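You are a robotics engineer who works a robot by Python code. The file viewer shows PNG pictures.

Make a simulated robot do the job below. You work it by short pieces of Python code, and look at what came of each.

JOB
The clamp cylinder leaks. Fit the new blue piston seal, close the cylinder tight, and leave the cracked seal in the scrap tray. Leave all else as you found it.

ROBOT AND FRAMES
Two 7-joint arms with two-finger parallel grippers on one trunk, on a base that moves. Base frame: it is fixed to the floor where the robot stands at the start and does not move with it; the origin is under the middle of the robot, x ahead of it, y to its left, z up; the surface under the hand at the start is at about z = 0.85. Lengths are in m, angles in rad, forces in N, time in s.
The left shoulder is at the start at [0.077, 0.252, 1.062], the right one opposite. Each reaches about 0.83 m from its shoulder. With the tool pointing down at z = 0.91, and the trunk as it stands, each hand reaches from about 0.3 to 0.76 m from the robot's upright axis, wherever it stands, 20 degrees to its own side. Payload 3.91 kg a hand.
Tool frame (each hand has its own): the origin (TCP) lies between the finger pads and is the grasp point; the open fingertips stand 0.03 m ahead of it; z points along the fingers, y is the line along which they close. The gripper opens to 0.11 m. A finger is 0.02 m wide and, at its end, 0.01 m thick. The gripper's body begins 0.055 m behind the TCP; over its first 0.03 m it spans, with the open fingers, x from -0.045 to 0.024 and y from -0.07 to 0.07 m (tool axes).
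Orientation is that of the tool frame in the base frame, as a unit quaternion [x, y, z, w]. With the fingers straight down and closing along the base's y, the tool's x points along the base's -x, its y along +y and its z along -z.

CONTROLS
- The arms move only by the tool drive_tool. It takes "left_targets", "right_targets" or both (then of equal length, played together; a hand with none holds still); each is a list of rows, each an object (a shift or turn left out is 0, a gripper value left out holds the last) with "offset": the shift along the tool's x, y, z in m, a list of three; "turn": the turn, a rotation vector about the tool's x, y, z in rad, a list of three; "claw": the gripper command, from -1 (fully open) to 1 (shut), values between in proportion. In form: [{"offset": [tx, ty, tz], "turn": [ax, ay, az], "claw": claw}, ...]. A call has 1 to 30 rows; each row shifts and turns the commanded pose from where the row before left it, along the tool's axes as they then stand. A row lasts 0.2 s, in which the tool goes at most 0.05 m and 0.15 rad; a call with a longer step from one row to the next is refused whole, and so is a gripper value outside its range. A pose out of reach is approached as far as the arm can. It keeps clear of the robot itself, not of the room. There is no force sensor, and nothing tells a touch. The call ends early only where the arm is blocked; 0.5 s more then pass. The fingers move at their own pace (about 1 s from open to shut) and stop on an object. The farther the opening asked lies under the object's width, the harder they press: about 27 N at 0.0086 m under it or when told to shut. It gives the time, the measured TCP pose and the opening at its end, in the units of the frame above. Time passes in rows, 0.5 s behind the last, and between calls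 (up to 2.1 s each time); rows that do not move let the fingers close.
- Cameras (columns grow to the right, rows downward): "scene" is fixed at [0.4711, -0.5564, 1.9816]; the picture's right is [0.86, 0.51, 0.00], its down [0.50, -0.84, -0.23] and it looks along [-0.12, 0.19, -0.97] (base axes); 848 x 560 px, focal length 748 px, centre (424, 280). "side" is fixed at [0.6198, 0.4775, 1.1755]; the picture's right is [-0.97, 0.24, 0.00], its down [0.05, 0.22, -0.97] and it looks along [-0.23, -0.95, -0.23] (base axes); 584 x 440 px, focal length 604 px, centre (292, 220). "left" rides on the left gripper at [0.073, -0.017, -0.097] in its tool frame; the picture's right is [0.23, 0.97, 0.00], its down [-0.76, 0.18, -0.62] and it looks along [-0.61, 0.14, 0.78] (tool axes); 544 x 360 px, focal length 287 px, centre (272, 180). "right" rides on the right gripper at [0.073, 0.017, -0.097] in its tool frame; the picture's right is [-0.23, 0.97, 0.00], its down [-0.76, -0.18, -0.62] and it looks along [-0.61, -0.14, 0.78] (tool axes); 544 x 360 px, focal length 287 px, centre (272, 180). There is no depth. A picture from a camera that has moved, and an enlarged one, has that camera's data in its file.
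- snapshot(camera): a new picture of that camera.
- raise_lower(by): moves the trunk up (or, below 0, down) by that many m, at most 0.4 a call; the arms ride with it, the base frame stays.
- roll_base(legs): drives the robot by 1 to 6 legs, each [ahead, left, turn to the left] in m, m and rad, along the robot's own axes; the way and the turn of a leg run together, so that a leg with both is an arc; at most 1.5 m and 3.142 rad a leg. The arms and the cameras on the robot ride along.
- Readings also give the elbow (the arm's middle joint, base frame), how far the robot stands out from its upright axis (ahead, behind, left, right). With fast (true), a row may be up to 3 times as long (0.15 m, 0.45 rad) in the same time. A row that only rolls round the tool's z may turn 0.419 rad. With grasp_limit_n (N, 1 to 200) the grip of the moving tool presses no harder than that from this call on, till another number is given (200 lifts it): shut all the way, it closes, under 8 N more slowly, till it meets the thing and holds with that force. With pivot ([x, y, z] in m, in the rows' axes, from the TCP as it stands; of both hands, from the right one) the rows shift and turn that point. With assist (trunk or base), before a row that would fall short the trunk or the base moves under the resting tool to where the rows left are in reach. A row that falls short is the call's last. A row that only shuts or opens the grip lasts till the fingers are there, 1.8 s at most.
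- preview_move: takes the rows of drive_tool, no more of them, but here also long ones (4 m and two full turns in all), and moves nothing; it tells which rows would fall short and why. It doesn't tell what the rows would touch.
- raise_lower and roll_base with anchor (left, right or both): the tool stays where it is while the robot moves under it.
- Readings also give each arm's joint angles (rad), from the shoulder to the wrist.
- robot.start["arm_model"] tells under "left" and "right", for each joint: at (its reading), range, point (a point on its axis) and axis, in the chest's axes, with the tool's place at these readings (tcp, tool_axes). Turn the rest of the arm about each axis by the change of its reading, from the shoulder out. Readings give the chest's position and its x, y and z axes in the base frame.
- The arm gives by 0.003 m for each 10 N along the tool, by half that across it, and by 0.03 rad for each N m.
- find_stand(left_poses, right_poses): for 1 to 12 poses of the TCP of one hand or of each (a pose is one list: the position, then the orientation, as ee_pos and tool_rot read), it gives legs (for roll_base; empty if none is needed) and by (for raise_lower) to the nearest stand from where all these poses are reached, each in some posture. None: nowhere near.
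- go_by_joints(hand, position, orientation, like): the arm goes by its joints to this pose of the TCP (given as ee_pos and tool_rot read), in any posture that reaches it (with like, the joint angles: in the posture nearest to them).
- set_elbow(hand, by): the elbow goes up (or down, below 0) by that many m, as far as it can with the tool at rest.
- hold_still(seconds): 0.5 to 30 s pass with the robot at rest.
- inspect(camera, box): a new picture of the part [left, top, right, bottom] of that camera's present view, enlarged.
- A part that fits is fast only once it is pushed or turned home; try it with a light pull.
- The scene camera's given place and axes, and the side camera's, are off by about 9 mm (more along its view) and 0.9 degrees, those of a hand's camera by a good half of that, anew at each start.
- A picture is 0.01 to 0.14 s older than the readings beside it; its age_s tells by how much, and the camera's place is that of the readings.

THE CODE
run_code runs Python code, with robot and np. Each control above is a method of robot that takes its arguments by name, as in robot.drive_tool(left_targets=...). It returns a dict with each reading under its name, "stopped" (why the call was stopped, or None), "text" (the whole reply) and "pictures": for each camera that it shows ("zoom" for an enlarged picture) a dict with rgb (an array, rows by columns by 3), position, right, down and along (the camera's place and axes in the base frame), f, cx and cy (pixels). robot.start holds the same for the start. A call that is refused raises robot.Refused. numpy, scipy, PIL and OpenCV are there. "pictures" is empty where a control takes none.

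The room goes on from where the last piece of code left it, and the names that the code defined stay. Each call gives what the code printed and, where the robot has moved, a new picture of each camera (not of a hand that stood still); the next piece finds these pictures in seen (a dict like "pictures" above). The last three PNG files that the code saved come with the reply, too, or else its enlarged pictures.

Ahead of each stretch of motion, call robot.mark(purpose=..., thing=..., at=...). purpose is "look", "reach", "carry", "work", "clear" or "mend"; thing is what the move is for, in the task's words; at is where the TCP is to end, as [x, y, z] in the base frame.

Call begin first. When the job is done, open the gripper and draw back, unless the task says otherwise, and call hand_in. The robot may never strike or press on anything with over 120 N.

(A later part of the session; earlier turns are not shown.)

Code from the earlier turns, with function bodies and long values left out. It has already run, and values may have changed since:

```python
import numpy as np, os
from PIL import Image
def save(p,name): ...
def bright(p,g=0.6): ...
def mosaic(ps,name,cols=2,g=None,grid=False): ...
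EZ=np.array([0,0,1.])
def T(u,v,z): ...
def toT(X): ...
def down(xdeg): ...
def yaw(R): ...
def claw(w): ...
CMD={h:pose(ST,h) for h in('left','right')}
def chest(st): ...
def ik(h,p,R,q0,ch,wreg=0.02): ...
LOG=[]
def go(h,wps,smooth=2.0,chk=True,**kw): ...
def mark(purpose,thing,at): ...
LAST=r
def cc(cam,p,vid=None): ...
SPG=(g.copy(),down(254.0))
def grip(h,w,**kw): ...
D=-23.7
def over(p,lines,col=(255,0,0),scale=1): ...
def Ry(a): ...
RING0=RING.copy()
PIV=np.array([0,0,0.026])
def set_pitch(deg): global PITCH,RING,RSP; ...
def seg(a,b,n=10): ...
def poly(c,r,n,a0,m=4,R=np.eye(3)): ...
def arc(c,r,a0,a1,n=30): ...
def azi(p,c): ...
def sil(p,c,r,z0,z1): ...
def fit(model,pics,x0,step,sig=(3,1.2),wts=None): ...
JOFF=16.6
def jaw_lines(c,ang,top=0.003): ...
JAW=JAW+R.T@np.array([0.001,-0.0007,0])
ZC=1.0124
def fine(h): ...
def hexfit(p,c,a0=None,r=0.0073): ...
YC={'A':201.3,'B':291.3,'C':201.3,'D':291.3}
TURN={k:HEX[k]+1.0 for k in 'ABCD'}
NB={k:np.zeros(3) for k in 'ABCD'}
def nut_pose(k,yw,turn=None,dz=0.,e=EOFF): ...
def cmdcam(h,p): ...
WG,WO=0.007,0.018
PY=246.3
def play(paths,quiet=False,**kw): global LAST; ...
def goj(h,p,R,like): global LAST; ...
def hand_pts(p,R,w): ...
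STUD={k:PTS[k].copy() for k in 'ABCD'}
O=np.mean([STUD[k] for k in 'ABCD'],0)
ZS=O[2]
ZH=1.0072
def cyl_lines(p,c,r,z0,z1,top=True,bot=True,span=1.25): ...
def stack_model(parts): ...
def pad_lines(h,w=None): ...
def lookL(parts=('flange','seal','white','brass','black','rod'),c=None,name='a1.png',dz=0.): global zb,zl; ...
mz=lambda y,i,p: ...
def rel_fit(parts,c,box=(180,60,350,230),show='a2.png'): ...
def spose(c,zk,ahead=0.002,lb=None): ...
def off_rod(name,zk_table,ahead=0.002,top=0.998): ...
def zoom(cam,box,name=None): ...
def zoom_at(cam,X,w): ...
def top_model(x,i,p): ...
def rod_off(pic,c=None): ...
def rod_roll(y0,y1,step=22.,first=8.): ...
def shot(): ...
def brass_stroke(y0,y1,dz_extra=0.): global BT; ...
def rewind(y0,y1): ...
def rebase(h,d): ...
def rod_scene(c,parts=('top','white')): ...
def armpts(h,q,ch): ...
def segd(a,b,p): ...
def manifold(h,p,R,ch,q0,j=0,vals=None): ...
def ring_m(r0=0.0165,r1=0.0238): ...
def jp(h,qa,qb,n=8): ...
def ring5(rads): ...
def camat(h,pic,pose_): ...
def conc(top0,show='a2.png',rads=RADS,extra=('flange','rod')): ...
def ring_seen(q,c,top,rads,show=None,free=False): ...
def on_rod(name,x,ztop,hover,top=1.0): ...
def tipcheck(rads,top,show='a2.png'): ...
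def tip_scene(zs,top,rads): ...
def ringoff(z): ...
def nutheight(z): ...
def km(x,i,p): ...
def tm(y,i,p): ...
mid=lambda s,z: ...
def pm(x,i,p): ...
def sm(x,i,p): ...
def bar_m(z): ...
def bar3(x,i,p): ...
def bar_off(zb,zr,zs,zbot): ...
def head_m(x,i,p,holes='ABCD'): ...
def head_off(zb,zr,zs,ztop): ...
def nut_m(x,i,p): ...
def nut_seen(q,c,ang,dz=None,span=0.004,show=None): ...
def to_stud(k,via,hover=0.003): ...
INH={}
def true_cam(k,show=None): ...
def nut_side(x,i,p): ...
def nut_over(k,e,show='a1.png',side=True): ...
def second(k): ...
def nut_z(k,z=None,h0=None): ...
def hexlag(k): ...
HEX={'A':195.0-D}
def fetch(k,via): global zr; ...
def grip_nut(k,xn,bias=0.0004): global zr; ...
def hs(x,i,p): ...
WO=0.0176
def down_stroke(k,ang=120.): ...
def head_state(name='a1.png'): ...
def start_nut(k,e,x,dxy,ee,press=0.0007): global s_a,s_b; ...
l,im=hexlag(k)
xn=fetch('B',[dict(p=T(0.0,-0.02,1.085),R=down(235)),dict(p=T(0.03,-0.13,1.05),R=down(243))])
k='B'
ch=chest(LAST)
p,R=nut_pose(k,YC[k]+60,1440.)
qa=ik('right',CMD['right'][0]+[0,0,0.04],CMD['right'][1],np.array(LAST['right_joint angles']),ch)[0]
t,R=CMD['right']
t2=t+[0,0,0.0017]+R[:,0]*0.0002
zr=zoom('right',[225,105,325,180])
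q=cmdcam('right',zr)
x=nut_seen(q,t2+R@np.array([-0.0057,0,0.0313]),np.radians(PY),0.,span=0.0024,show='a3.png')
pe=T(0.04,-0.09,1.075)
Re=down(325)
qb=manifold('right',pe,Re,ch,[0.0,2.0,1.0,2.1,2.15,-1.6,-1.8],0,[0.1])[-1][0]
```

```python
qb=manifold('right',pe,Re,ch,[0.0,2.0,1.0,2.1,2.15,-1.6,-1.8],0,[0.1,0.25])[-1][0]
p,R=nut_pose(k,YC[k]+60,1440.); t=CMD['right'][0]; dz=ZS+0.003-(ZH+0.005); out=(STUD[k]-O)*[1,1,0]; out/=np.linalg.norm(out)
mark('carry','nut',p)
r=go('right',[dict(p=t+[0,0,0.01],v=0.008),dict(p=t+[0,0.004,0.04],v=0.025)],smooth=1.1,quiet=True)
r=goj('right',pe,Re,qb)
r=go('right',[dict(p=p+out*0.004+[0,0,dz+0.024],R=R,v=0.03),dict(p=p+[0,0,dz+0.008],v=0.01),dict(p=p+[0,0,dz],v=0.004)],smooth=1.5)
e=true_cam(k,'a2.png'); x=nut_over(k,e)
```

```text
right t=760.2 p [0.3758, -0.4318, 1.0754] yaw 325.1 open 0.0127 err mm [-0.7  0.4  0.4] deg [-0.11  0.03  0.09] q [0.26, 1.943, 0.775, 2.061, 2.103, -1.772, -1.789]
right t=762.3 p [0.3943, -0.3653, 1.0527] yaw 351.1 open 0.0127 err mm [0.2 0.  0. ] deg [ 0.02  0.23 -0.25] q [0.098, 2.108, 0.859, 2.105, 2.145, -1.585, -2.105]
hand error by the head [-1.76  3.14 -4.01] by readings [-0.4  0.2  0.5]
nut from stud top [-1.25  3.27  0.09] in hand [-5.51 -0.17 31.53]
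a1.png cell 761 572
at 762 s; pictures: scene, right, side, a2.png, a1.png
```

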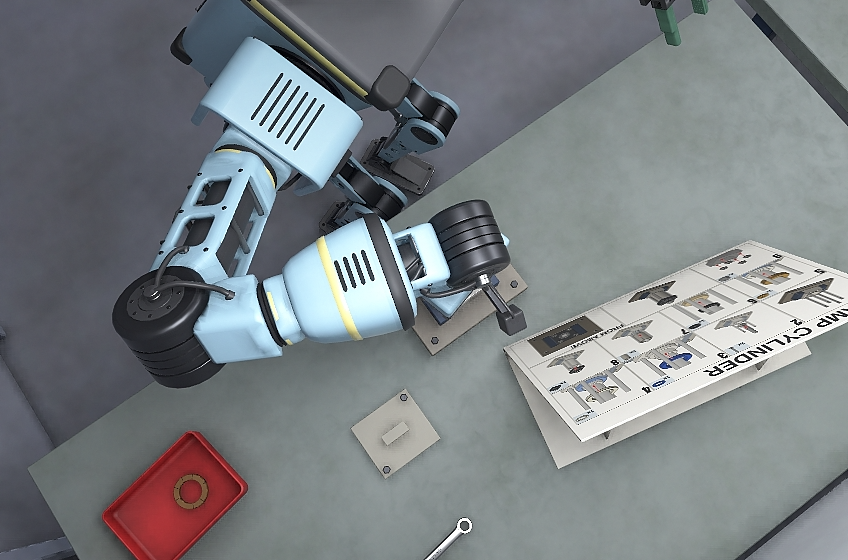

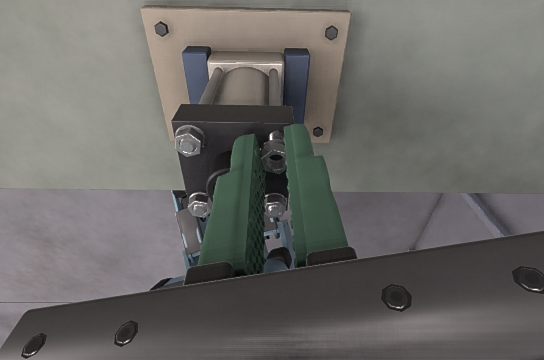

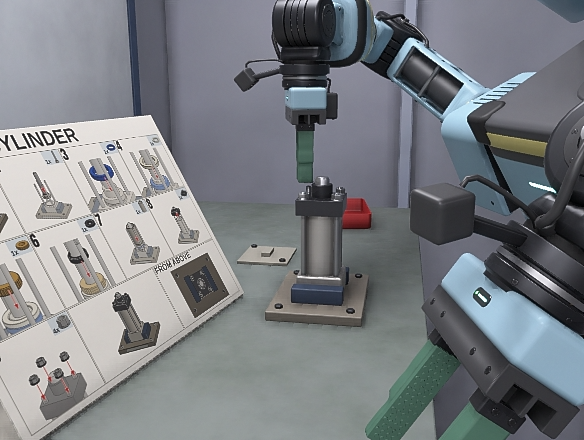

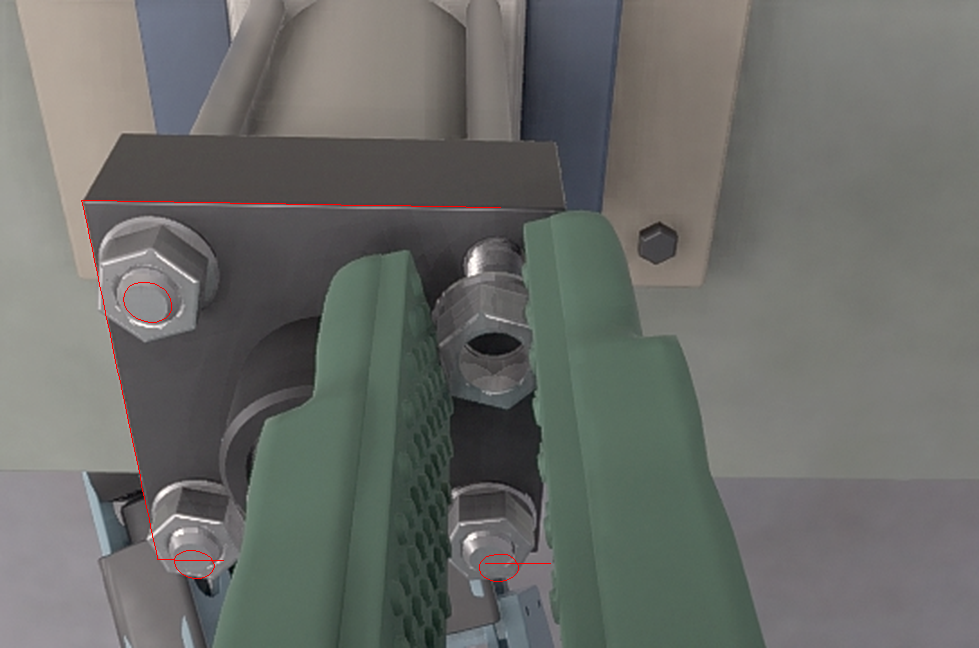

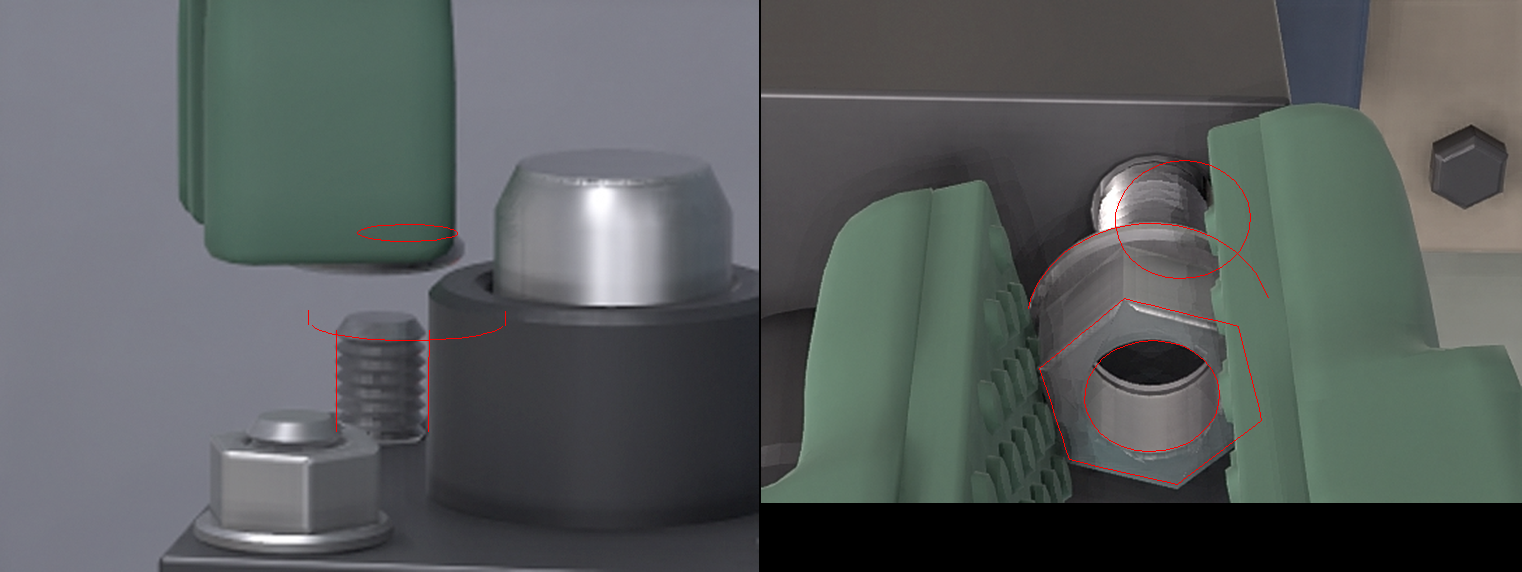

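```python
zw_=zoom('right',[150,70,400,235]); q=cmdcam('right',zw_); f=fine('right')[0]/1000
ez=0.0003
Ls=[arc(STUD[j],0.003,0,6.283,24) for j in 'ACD']+[arc(STUD['B']-[0,0,0.0099],0.0047,azi(q,STUD['B'])-1.5,azi(q,STUD['B'])+1.0)]+sil(q,STUD['B'],0.0039,ZH+0.001,ZH+0.006)
m_=lambda y,i,p:[np.array(L)+np.r_[y,-ez] for L in Ls]
y=fit(m_,[q],-f[:2],[0.0003]*2,sig=(1.8,1.2)); e=np.r_[-y,ez]; print(np.round(e*1000,2)); save(over(bright(q,0.7),m_(y,0,q),scale=1.8),'a2.png')
INH[k]=np.array([-0.0050,-0.0002,0.0306]); x=nut_over(k,e)
```

```text
[0.31 0.3  0.3 ]
nut from stud top [1.45 0.24 5.57] in hand [-4.86 -0.06 30.35]
a1.png cell 761 572
at 762 s; pictures: a2.png, a1.png
```

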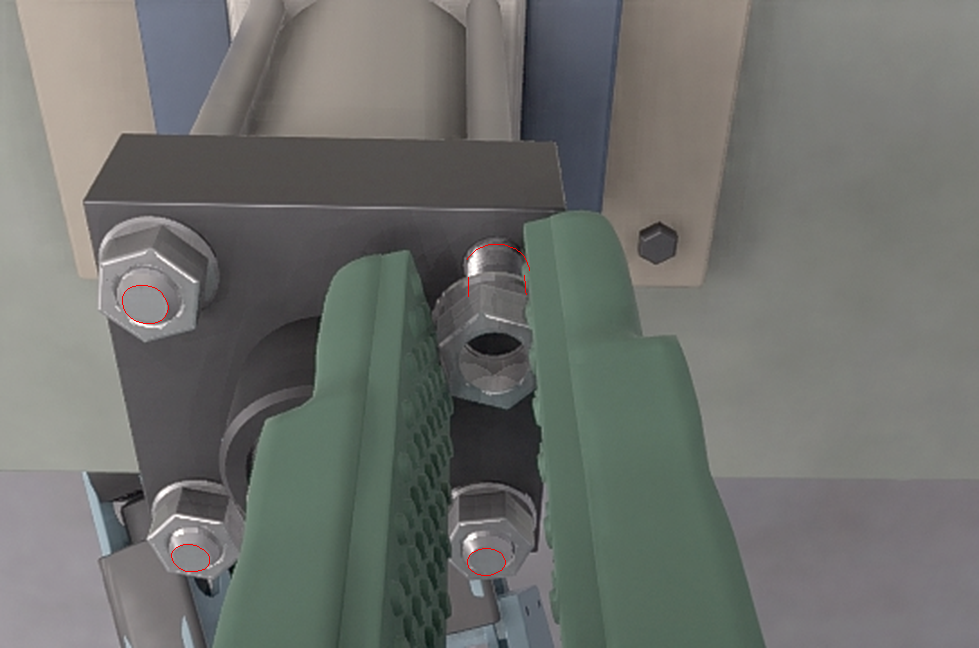

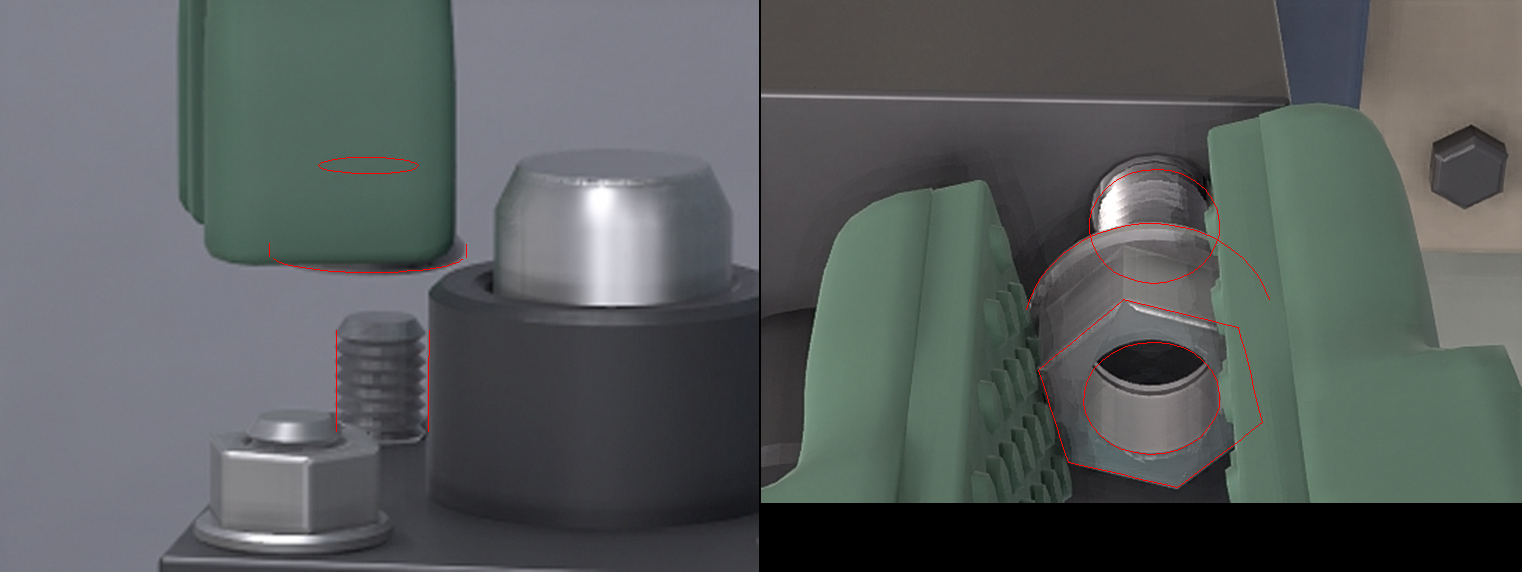

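```python
start_nut(k,e,x,[-0.0011,-0.0002],0.005)
for i in range(2): down_stroke(k)
h2,z2=nut_z(k); print(TURN[k],h2,fine('right')); mosaic([s_a,s_b,z2],'a1.png',cols=3,g=0.8)
```

```text
NB [-0.11 -0.31 -2.25] e 0.005
right t=763.9 p [0.3932, -0.3654, 1.0429] yaw 351.1 open 0.0127 err mm [0.2 0.1 1.3] deg [ 0.12  0.11 -0.25] q [0.087, 2.096, 0.846, 2.126, 2.126, -1.566, -2.098]
on the stud at 5.16 (array([-0.1, -0.6,  1.7]), array([ 0.18,  0.15, -0.28]))
right t=765.9 p [0.3849, -0.3692, 1.0418] yaw 231.2 open 0.0127 err mm [ 0.  -0.5  0.7] deg [ 0.05 -0.1  -0.12] q [0.354, 2.244, 0.499, 2.155, 2.241, -1.384, -0.131]
after 120 4.32 (array([ 0.3, -0. ,  0.5]), array([ 0.11, -0.04, -0.13]))
B turn 1200 t=769.9 open 0.0127 [ 0.1 -0.4 -0.5] [ 0.1  -0.21 -0.01]
B turn 1080 t=774.4 open 0.0127 [ 1.7 -0.3 -0.4] [ 0.05 -0.1  -0.12]
1080.0 4.54 (array([ 1.1,  0. , -0.2]), array([ 0.04, -0.15, -0.25]))
a1.png cell 584 440
at 774 s; pictures: scene, right, side, a1.png
```

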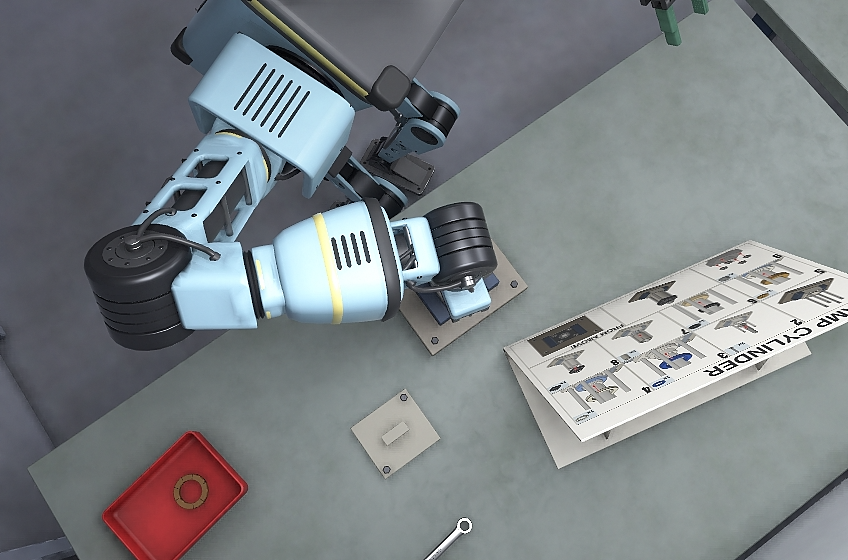

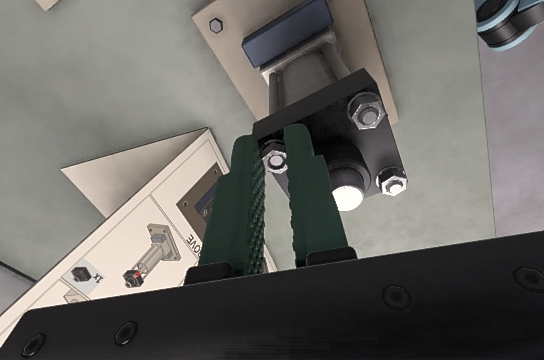

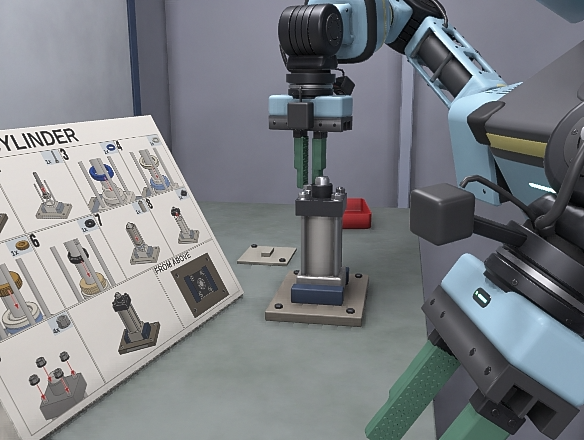

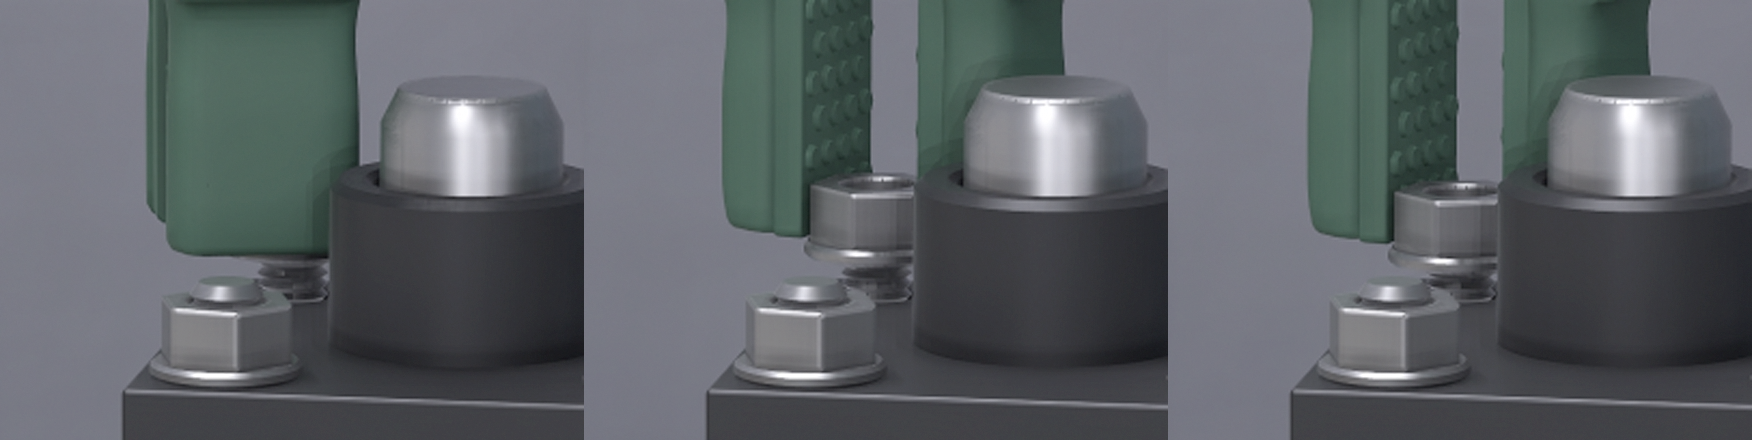

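```python
NB[k]+=[-0.0002,-0.0001,0.0004]
for i in range(8): down_stroke(k)
h2,z2=nut_z(k); l,im=hexlag(k); print(TURN[k],h2,l)
down_stroke(k); l,im=hexlag(k); h3,z3=nut_z(k); print('lag',l,h3); HEX[k]=yaw(CMD['right'][1])+l-D
mosaic([bright(z2,0.8),bright(z3,0.8),im],'a1.png',cols=3); print(HEX,{a:round(b%60,1) for a,b in HEX.items()})
print(JAW,RSP,JOFF,ZC,SPG)
```

```text
B turn 960 t=778.9 open 0.0127 [ 1.4 -0.6 -0.2] [-0.11 -0.31 -0.37]
B turn 840 t=783.0 open 0.0127 [ 2.  -0.3 -0.5] [ 0.31 -0.11  0.04]
B turn 720 t=787.3 open 0.0127 [ 0.2  0.4 -0.4] [ 0.15 -0.05  0.29]
B turn 600 t=791.8 open 0.0127 [0.3 0.5 0.3] [ 0.26 -0.    0.29]
B turn 480 t=796.4 open 0.0127 [-0.1  0.  -0.4] [ 0.15 -0.31  0.29]
B turn 360 t=800.7 open 0.0127 [0.1 0.  0.1] [ 0.05 -0.1   0.4 ]
B turn 240 t=805.1 open 0.0127 [0.1 0.  0.6] [-0.   -0.26  0.29]
B turn 120 t=809.7 open 0.0127 [ 0.6 -0.8  0.3] [ 0.31 -0.11  0.29]
120.0 1.21 0.5284317756130642
B turn 0 t=814.0 open 0.0125 [1.3 0.3 0.7] [ 0.15 -0.31  0.65]
lag 7.3776318951036775 -0.38
a1.png cell 584 440
{'A': 218.7, 'C': np.float64(165.92454632424233), 'D': np.float64(256.44542986094115), 'B': np.float64(262.3776318951037)} {'A': 38.7, 'C': np.float64(45.9), 'D': np.float64(16.4), 'B': np.float64(22.4)}
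[ 0.0620921  -0.00187683  0.03012432] [[ 0.9961947  -0.         -0.08715574]
 [ 0.          1.         -0.        ]
 [ 0.08715574  0.          0.9961947 ]] 16.6 1.0124 (array([ 0.53517569, -0.71188634,  0.8805    ]), array([[-0.27563736, -0.9612617 , -0.        ],
       [-0.9612617 ,  0.27563736, -0.        ],
       [ 0.        ,  0.        , -1.        ]]))
at 814 s; pictures: scene, right, side, a1.png
```

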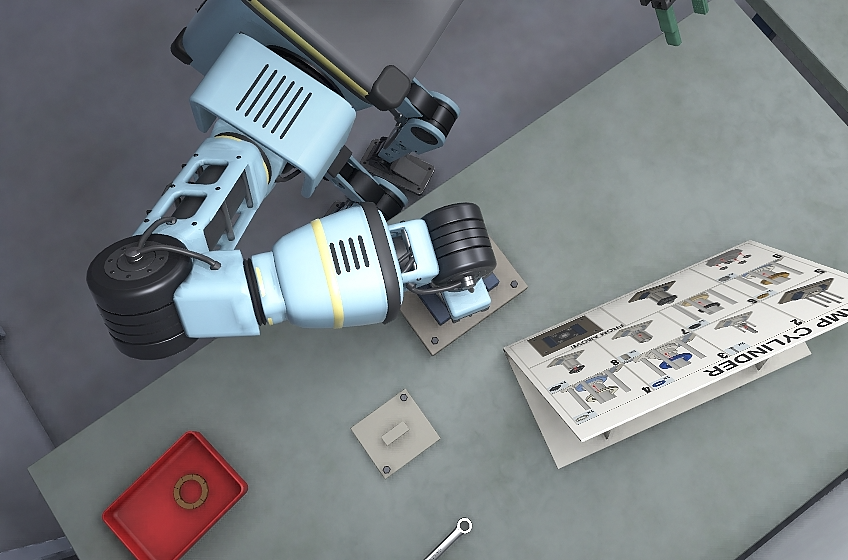

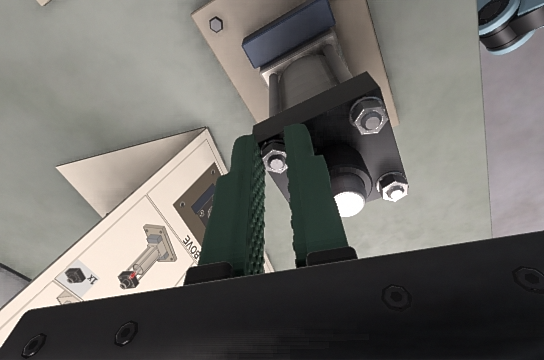

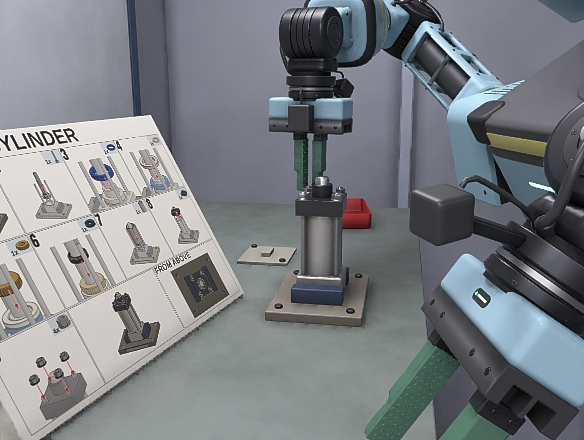

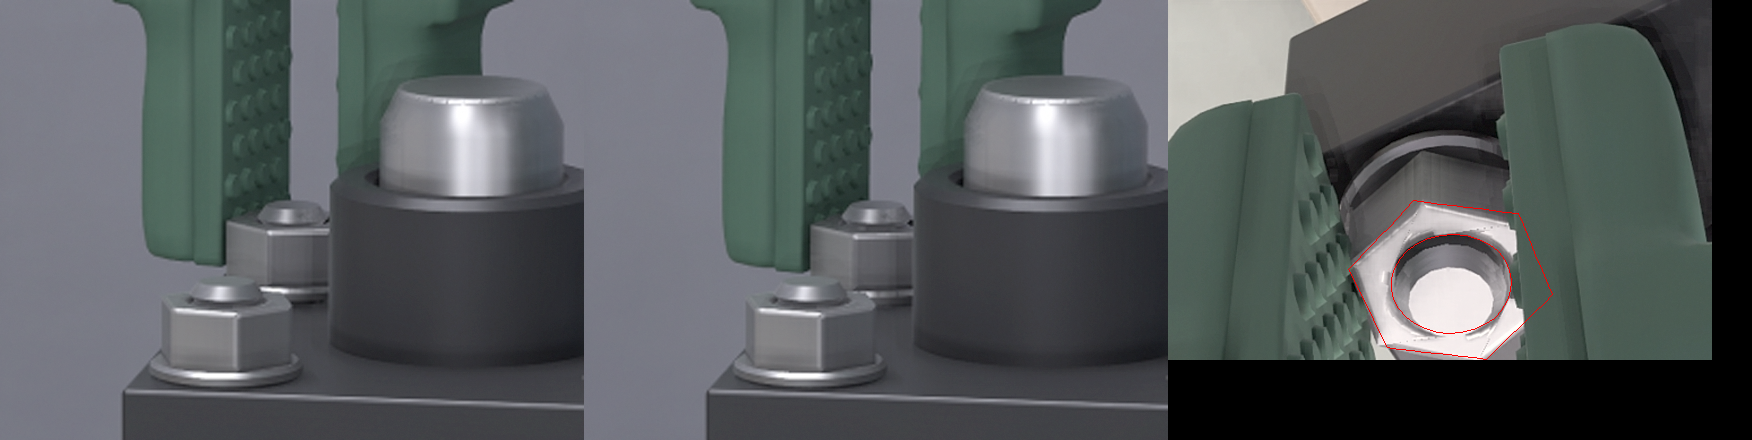

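```python
print(PIV,RING0,WO,LAST['right_joints'] if 'right_joints' in LAST else LAST.keys())
s=robot.snapshot(camera='scene')['pictures']['scene']; Image.fromarray(np.asarray(s['rgb'])).save('a1.png')
s=robot.snapshot(camera='side')['pictures']['side']; Image.fromarray(np.asarray(s['rgb'])).save('a2.png')
```

```text
[0.    0.    0.026] [-0.08792643 -0.00049804  0.02045911] 0.0176 dict_keys(['stopped', 'text', 'time_s', 'left_ee_pos', 'left_tool_rot', 'left_opening', 'left_joint angles', 'left_elbow', 'right_ee_pos', 'right_tool_rot', 'right_opening', 'right_joint angles', 'right_elbow', "right joints allow a turn about the tool's z of", 'trunk travel left (down, up)', 'robot x, y, heading', 'stands out', 'chest position', 'chest axes', 'pictures'])
at 814 s; pictures: a1.png, a2.png
```

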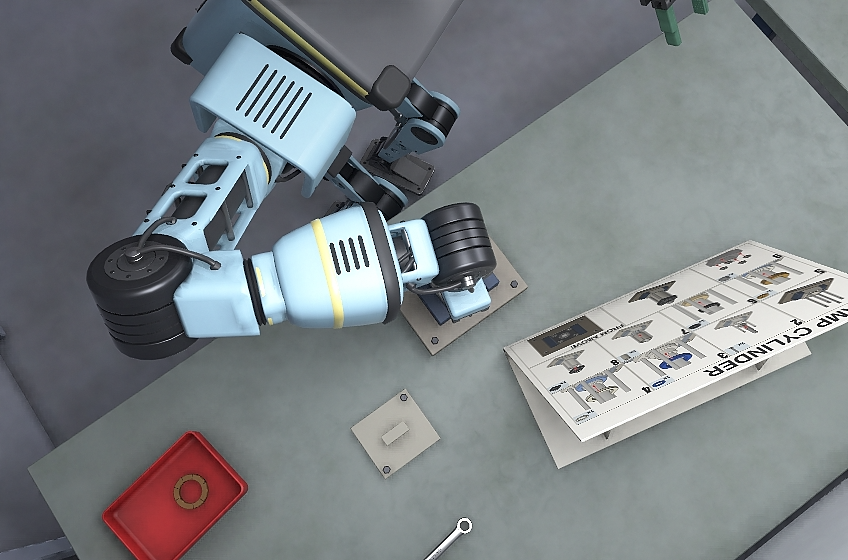

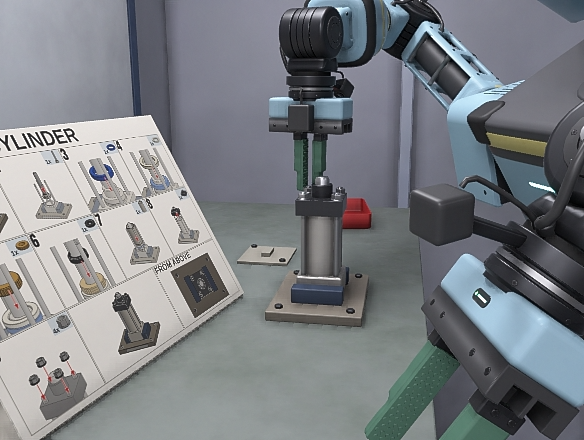

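```python
z1=zoom('side',[0,300,146,410]); z2=zoom('side',[90,235,250,356]); z3=zoom('scene',[400,470,520,560])
mosaic([z1,z2],'a1.png'); save(z3,'a2.png')
print(LAST['text'])
```

```text
a1.png cell 584 440
time_s: 814.0
left_ee_pos: [0.4715, 0.1823, 0.9652]
left_tool_rot: [0.95, -0.082, 0.299, 0.028]
left_opening: 0.0595
left_joint angles: [2.609, 1.129, -1.874, 2.389, 1.246, -1.232, -1.977]
left_elbow: [0.2296, 0.4814, 1.1288]
right_ee_pos: [0.3856, -0.369, 1.0394]
right_tool_rot: [-0.438, 0.899, 0.0, 0.003]
right_opening: 0.0125
right_joint angles: [0.312, 2.196, 0.555, 2.166, 2.199, -1.415, -0.105]
right_elbow: [0.1511, -0.573, 1.2572]
right joints allow a turn about the tool's z of: [3.316, -2.967]
trunk travel left (down, up): [-0.325, 0.189]
robot x, y, heading: [-0.0032, -0.0618, 0.001]
stands out: [0.502, 0.311, 0.608, 0.593]
chest position: [0.0603, -0.0587, 1.0731]
chest axes: [[0.8454, -0.0001, -0.5341], [-0.0001, 1.0, -0.0002], [0.5341, 0.0002, 0.8454]]
at 814 s; pictures: a1.png, a2.png
```

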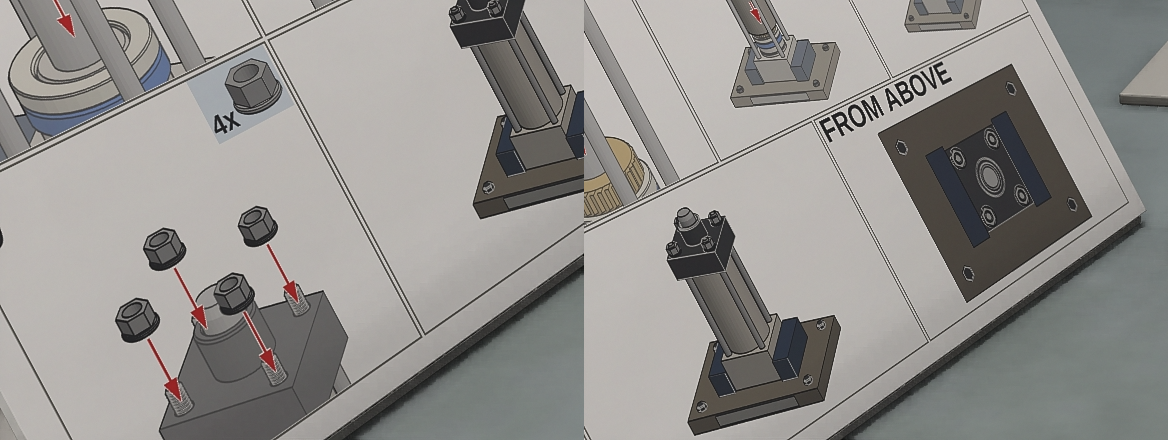

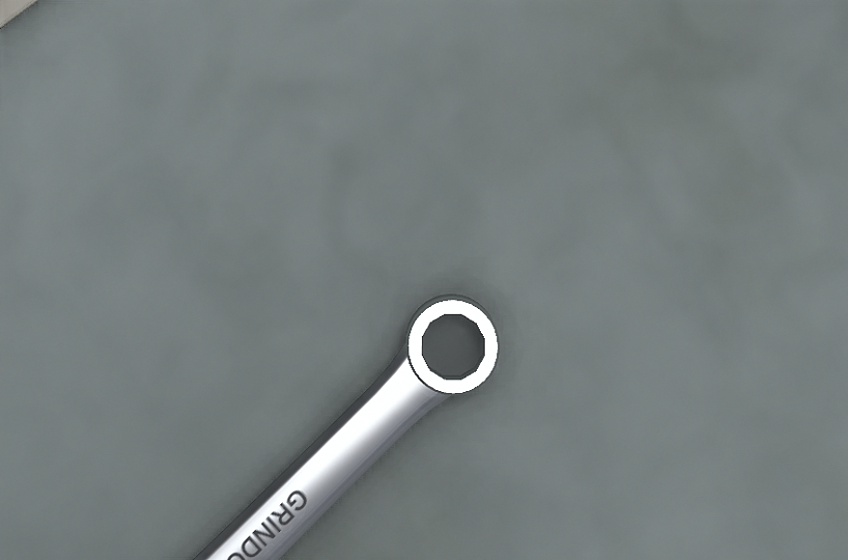

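```python
p=cc('scene',z3)
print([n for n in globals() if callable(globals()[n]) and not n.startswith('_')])
def bp(p,u,v,z):
    d=np.array(p['along'])+np.array(p['right'])*(u-p['cx'])/p['f']+np.array(p['down'])*(v-p['cy'])/p['f']
    o=np.array(p['position']); return o+d*(z-o[2])/d[2]
print(bp(p,453,346,0.8602), bp(p,453,346,0.856), bp(p,222,558,0.856))
for l in LOG:
    q=np.array(l['right_ee_pos'])
    if q[1]<-0.66 and q[0]>0.45: print(l['time_s'],q,l['right_opening'],l['right_joint angles'],l['right_elbow'])
print(GRIPN if 'GRIPN' in globals() else '')
```

```text
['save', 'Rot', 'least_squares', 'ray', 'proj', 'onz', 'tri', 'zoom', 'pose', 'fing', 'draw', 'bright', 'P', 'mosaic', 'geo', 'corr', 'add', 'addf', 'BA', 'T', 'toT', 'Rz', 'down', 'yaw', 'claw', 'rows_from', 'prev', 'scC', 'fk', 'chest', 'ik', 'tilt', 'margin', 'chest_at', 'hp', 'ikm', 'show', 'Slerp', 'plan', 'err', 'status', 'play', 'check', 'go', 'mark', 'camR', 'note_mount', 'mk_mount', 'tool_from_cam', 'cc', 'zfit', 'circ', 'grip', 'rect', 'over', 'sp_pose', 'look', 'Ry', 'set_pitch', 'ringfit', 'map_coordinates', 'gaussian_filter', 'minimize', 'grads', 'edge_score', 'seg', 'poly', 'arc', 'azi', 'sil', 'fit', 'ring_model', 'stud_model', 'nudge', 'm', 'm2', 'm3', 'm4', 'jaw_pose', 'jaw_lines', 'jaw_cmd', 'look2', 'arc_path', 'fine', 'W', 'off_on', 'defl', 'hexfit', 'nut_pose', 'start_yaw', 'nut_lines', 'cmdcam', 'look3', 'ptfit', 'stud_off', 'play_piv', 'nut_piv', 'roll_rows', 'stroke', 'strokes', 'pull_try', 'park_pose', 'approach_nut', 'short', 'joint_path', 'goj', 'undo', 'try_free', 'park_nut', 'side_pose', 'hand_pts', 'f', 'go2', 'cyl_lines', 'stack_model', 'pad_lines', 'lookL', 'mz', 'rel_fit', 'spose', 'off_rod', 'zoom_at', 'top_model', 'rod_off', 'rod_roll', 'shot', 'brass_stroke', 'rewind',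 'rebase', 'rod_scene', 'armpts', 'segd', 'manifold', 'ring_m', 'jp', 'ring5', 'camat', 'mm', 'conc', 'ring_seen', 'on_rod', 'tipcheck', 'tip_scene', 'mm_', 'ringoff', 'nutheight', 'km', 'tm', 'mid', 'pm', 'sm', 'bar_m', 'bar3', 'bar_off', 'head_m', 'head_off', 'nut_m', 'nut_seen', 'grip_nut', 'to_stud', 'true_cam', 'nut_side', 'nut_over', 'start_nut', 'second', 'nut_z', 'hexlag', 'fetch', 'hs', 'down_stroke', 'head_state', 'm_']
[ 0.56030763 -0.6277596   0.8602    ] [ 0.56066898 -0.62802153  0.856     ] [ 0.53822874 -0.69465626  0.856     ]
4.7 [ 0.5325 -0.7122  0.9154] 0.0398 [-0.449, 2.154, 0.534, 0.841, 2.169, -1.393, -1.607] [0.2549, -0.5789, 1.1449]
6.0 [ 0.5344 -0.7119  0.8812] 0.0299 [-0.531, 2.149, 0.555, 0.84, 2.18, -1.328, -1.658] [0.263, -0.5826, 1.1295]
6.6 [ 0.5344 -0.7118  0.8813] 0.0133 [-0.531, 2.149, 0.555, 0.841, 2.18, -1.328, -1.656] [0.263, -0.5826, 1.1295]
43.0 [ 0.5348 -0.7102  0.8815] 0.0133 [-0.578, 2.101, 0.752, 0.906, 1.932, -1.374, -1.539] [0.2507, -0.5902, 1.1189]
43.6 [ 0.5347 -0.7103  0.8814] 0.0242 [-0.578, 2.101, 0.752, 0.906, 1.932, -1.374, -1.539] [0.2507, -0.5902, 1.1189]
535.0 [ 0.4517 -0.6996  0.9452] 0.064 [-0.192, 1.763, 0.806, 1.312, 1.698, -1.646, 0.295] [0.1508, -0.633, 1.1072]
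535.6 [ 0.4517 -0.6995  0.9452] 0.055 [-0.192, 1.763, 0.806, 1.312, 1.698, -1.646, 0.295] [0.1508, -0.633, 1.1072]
at 814 s; pictures: none, as the robot has not moved
```

```python
print(bp(p,236,560,0.856))
p0,R0=CMD['right']
mark('clear','tie-rod nut',p0+[0,0,0.04])
grip('right',WO,quiet=True)
tgt=SPG[0]+[0.0005,0,0.033]
mark('reach','spanner',tgt)
go('right',[dict(p=p0+[0,0,0.013],v=0.006),dict(p=p0+[0,0,0.04],v=0.02),dict(p=T(0.07,-0.12,1.08),w=0.035,v=0.04),dict(p=tgt+[0,0,0.04],R=SPG[1],v=0.045),dict(p=tgt,v=0.02)])
print(fine('right'))
zs=zoom('scene',[400,222,510,302]); save(zs,'a1.png')
hs_=head_state('a2.png')
```

```text
[ 0.54119113 -0.69341099  0.856     ]
right t=818.5 p [0.539, -0.7106, 0.9122] yaw 254.2 open 0.0342 err mm [ 3.3  1.3 -1.3] deg [-0.05  0.25  0.15] q [-0.496, 2.164, 0.592, 0.801, 2.152, -1.407, -1.66]
(array([ 3.4,  1.1, -0.6]), array([-0.03,  0.25,  0.16]))
head: u 0.53 z -0.11 yaw -0.25 tilt 0.08
at 819 s; pictures: scene, right, side, a1.png, a2.png
```

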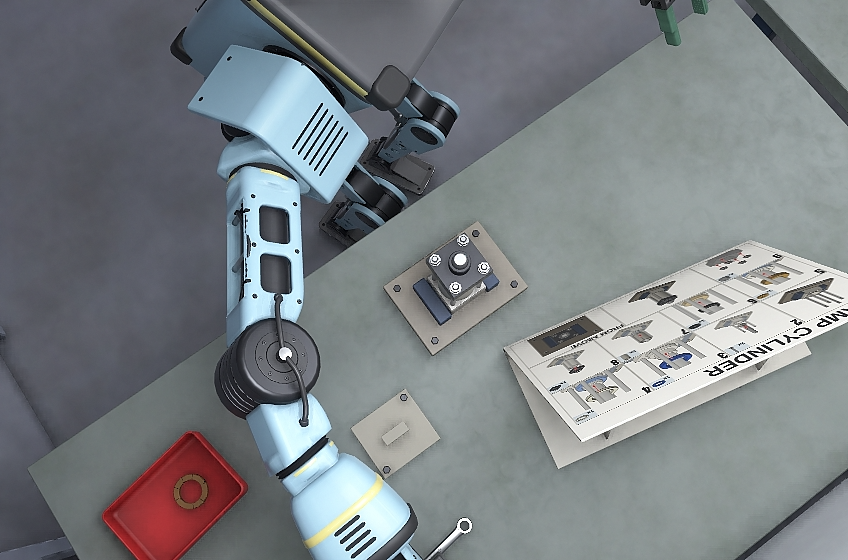

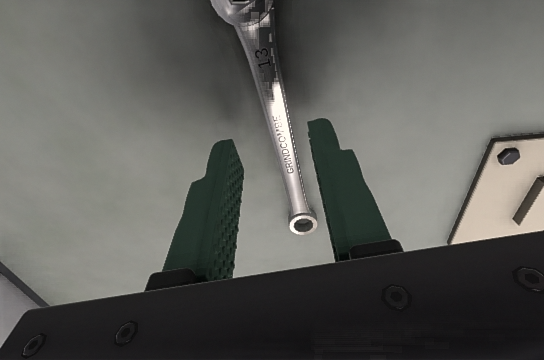

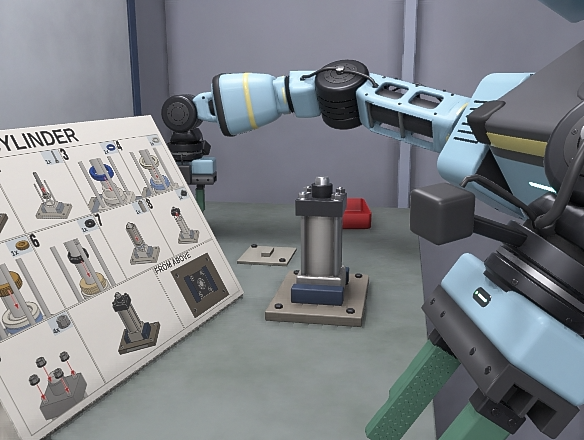

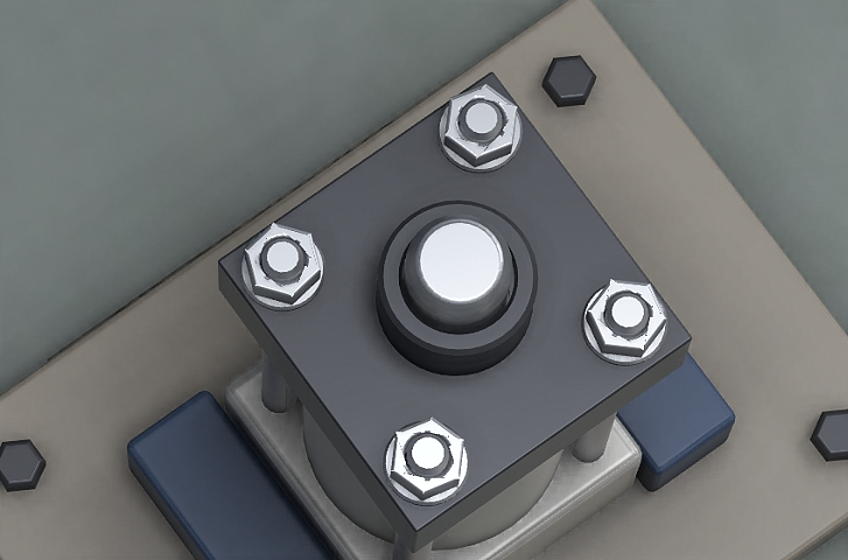

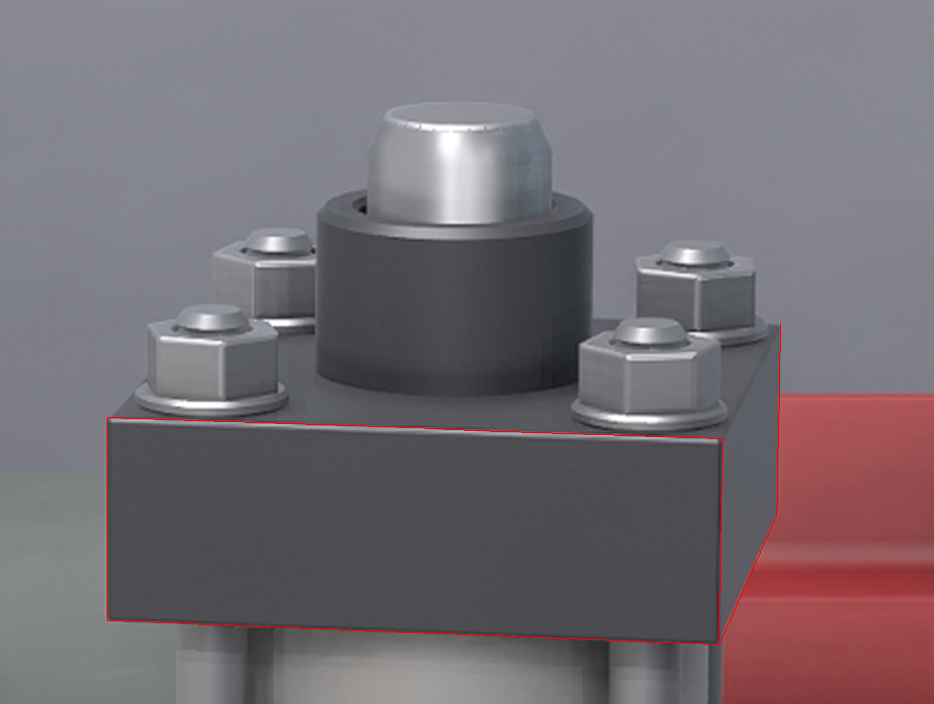

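```python
ps=cc('scene',zs); L=[]
for k in 'ABCD':
    c=STUD[k]*[1,1,0]+[0,0,ZH+0.0077]
    a=hexfit(ps,c)
    y=fit(lambda y,i,p:[poly(np.r_[y[:2],c[2]],0.0073,6,y[2],m=8)],[ps],[c[0],c[1],np.radians(a+D)],[0.0002,0.0002,0.03],sig=(1.5,1.0))
    print(k,a,round((np.degrees(y[2])-D)%60,1),np.round((y[:2]-c[:2])*1000,2)); L.append(poly(np.r_[y[:2],c[2]],0.0073,6,y[2],m=8))
save(over(ps,L,scale=1.6),'a1.png')
rebase('right',[0.0034,0.0011,0])
zr=zoom('right',[140,0,420,240]); pr=cmdcam('right',zr)
t,R=CMD['right']
rc=np.array([0.5606,-0.6280,0.856]); ax=np.array([np.cos(np.radians(74)),np.sin(np.radians(74)),0]); ay=np.cross(EZ,ax)
L=[seg(rc-ax*0.01+s*ay*0.006,rc-ax*0.135+s*ay*0.007) for s in (1,-1)]+[arc(rc+[0,0,0.004],0.0095,0,6.283)]
cj=rc-ax*0.150+[0,0,-0.003]; L+=jaw_lines(cj,np.radians(254+JOFF))
save(over(bright(pr,0.8),L,scale=2),'a2.png')
```

```text
A 38.0 41.2 [0.46 0.22]
B 17.0 16.8 [ 0.01 -0.07]
C 46.5 46.8 [-0.04  0.26]
D 17.0 16.7 [0.27 0.18]
at 819 s; pictures: a1.png, a2.png
```

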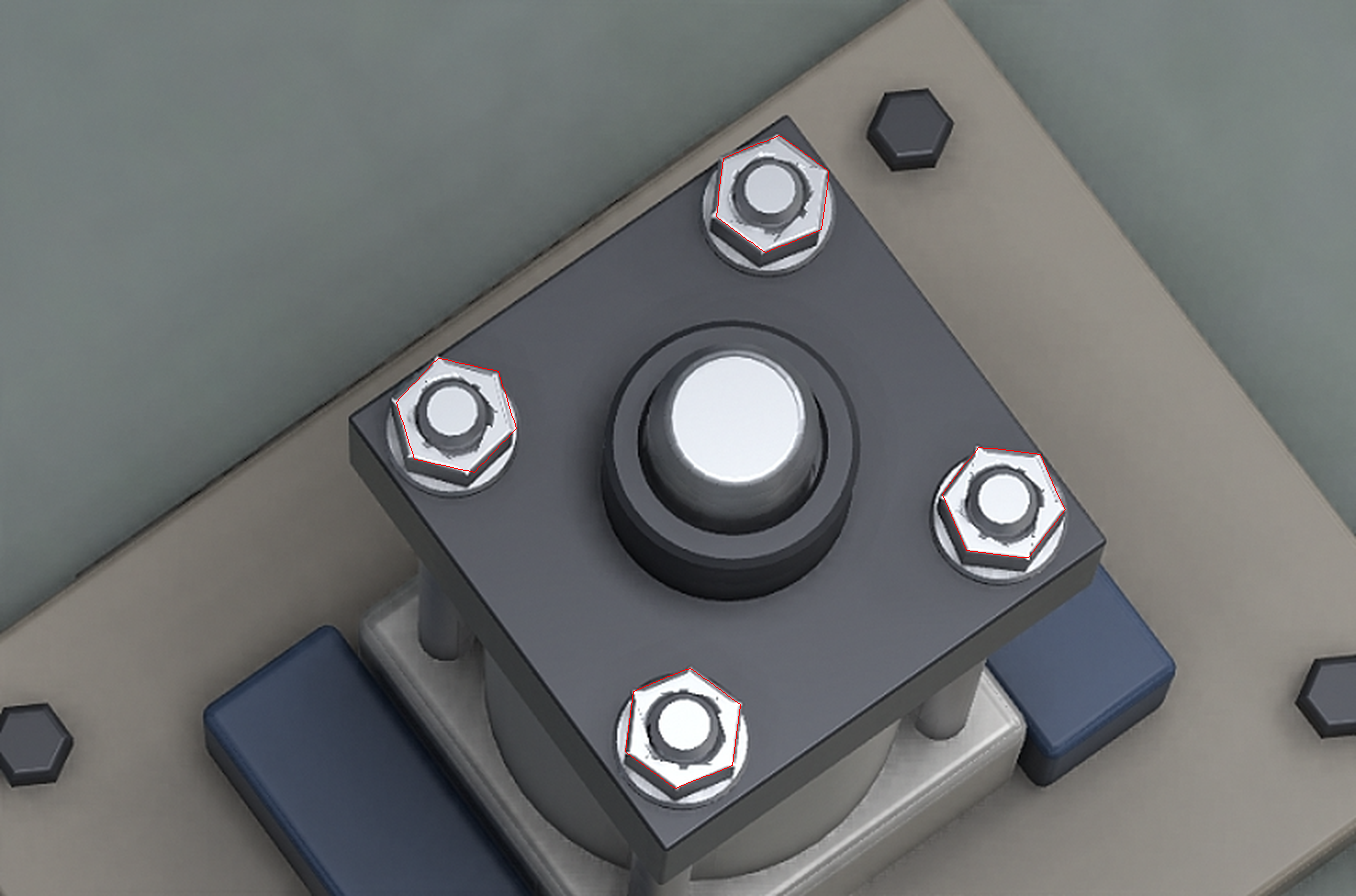

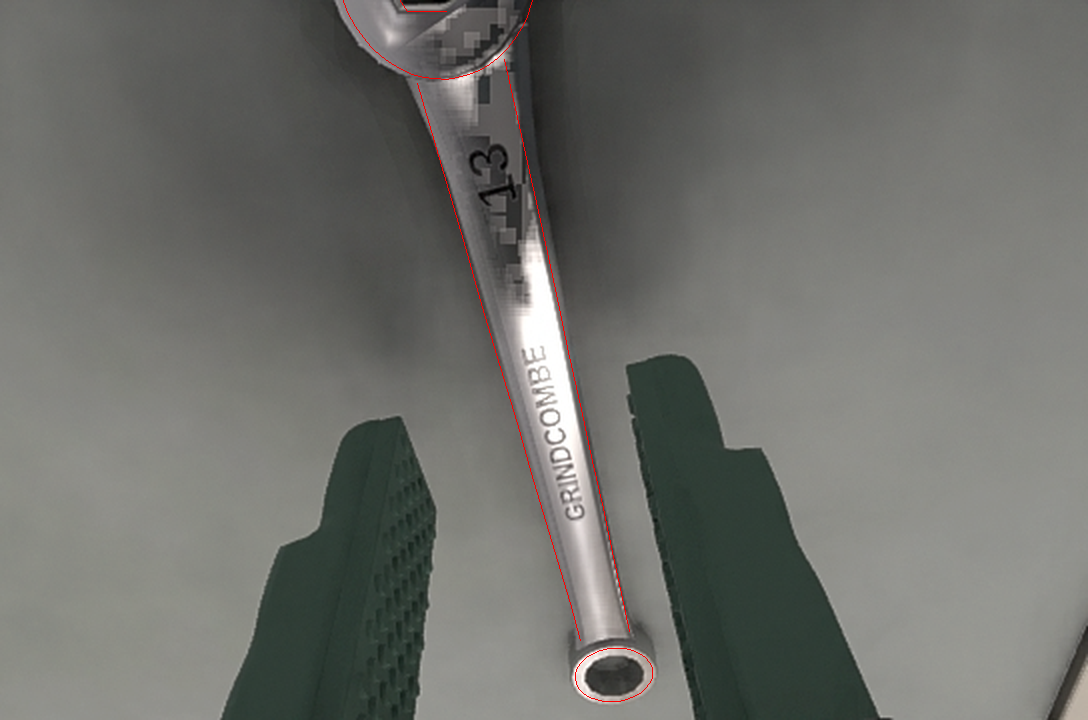

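```python
HEX={'A':40.5,'B':16.8,'C':46.7,'D':16.7}
SPG2=(np.r_[(rc-0.0879*ax)[:2],0.8812],down(254))
mark('reach','spanner',SPG2[0])
go('right',[dict(p=SPG2[0]+[0,0,0.012],v=0.012,w=0.028),dict(p=SPG2[0],v=0.006)],smooth=1.5)
print(fine('right'))
ss=cc('scene',robot.snapshot(camera='scene')['pictures']['scene'])
print('card top near',toT(bp(ss,581,441,1.12)),'low near',toT(bp(ss,503,349,0.8502)),'low far',toT(bp(ss,752,240,0.8502)))
```

```text
right t=820.2 p [0.5357, -0.712, 0.8808] yaw 254.8 open 0.0281 err mm [-0.7  0.5 -0.4] deg [-0.05  0.25  0.79] q [-0.548, 2.145, 0.597, 0.831, 2.152, -1.342, -1.662]
(array([-0.4,  0.4,  0. ]), array([-0.04,  0.25,  0.72]))
card top near [ 0.26327476 -0.02954153  1.12      ] low near [0.11700932 0.00340811 0.8502    ] low far [0.2070515  0.41975969 0.8502    ]
at 820 s; pictures: scene, right, side
```

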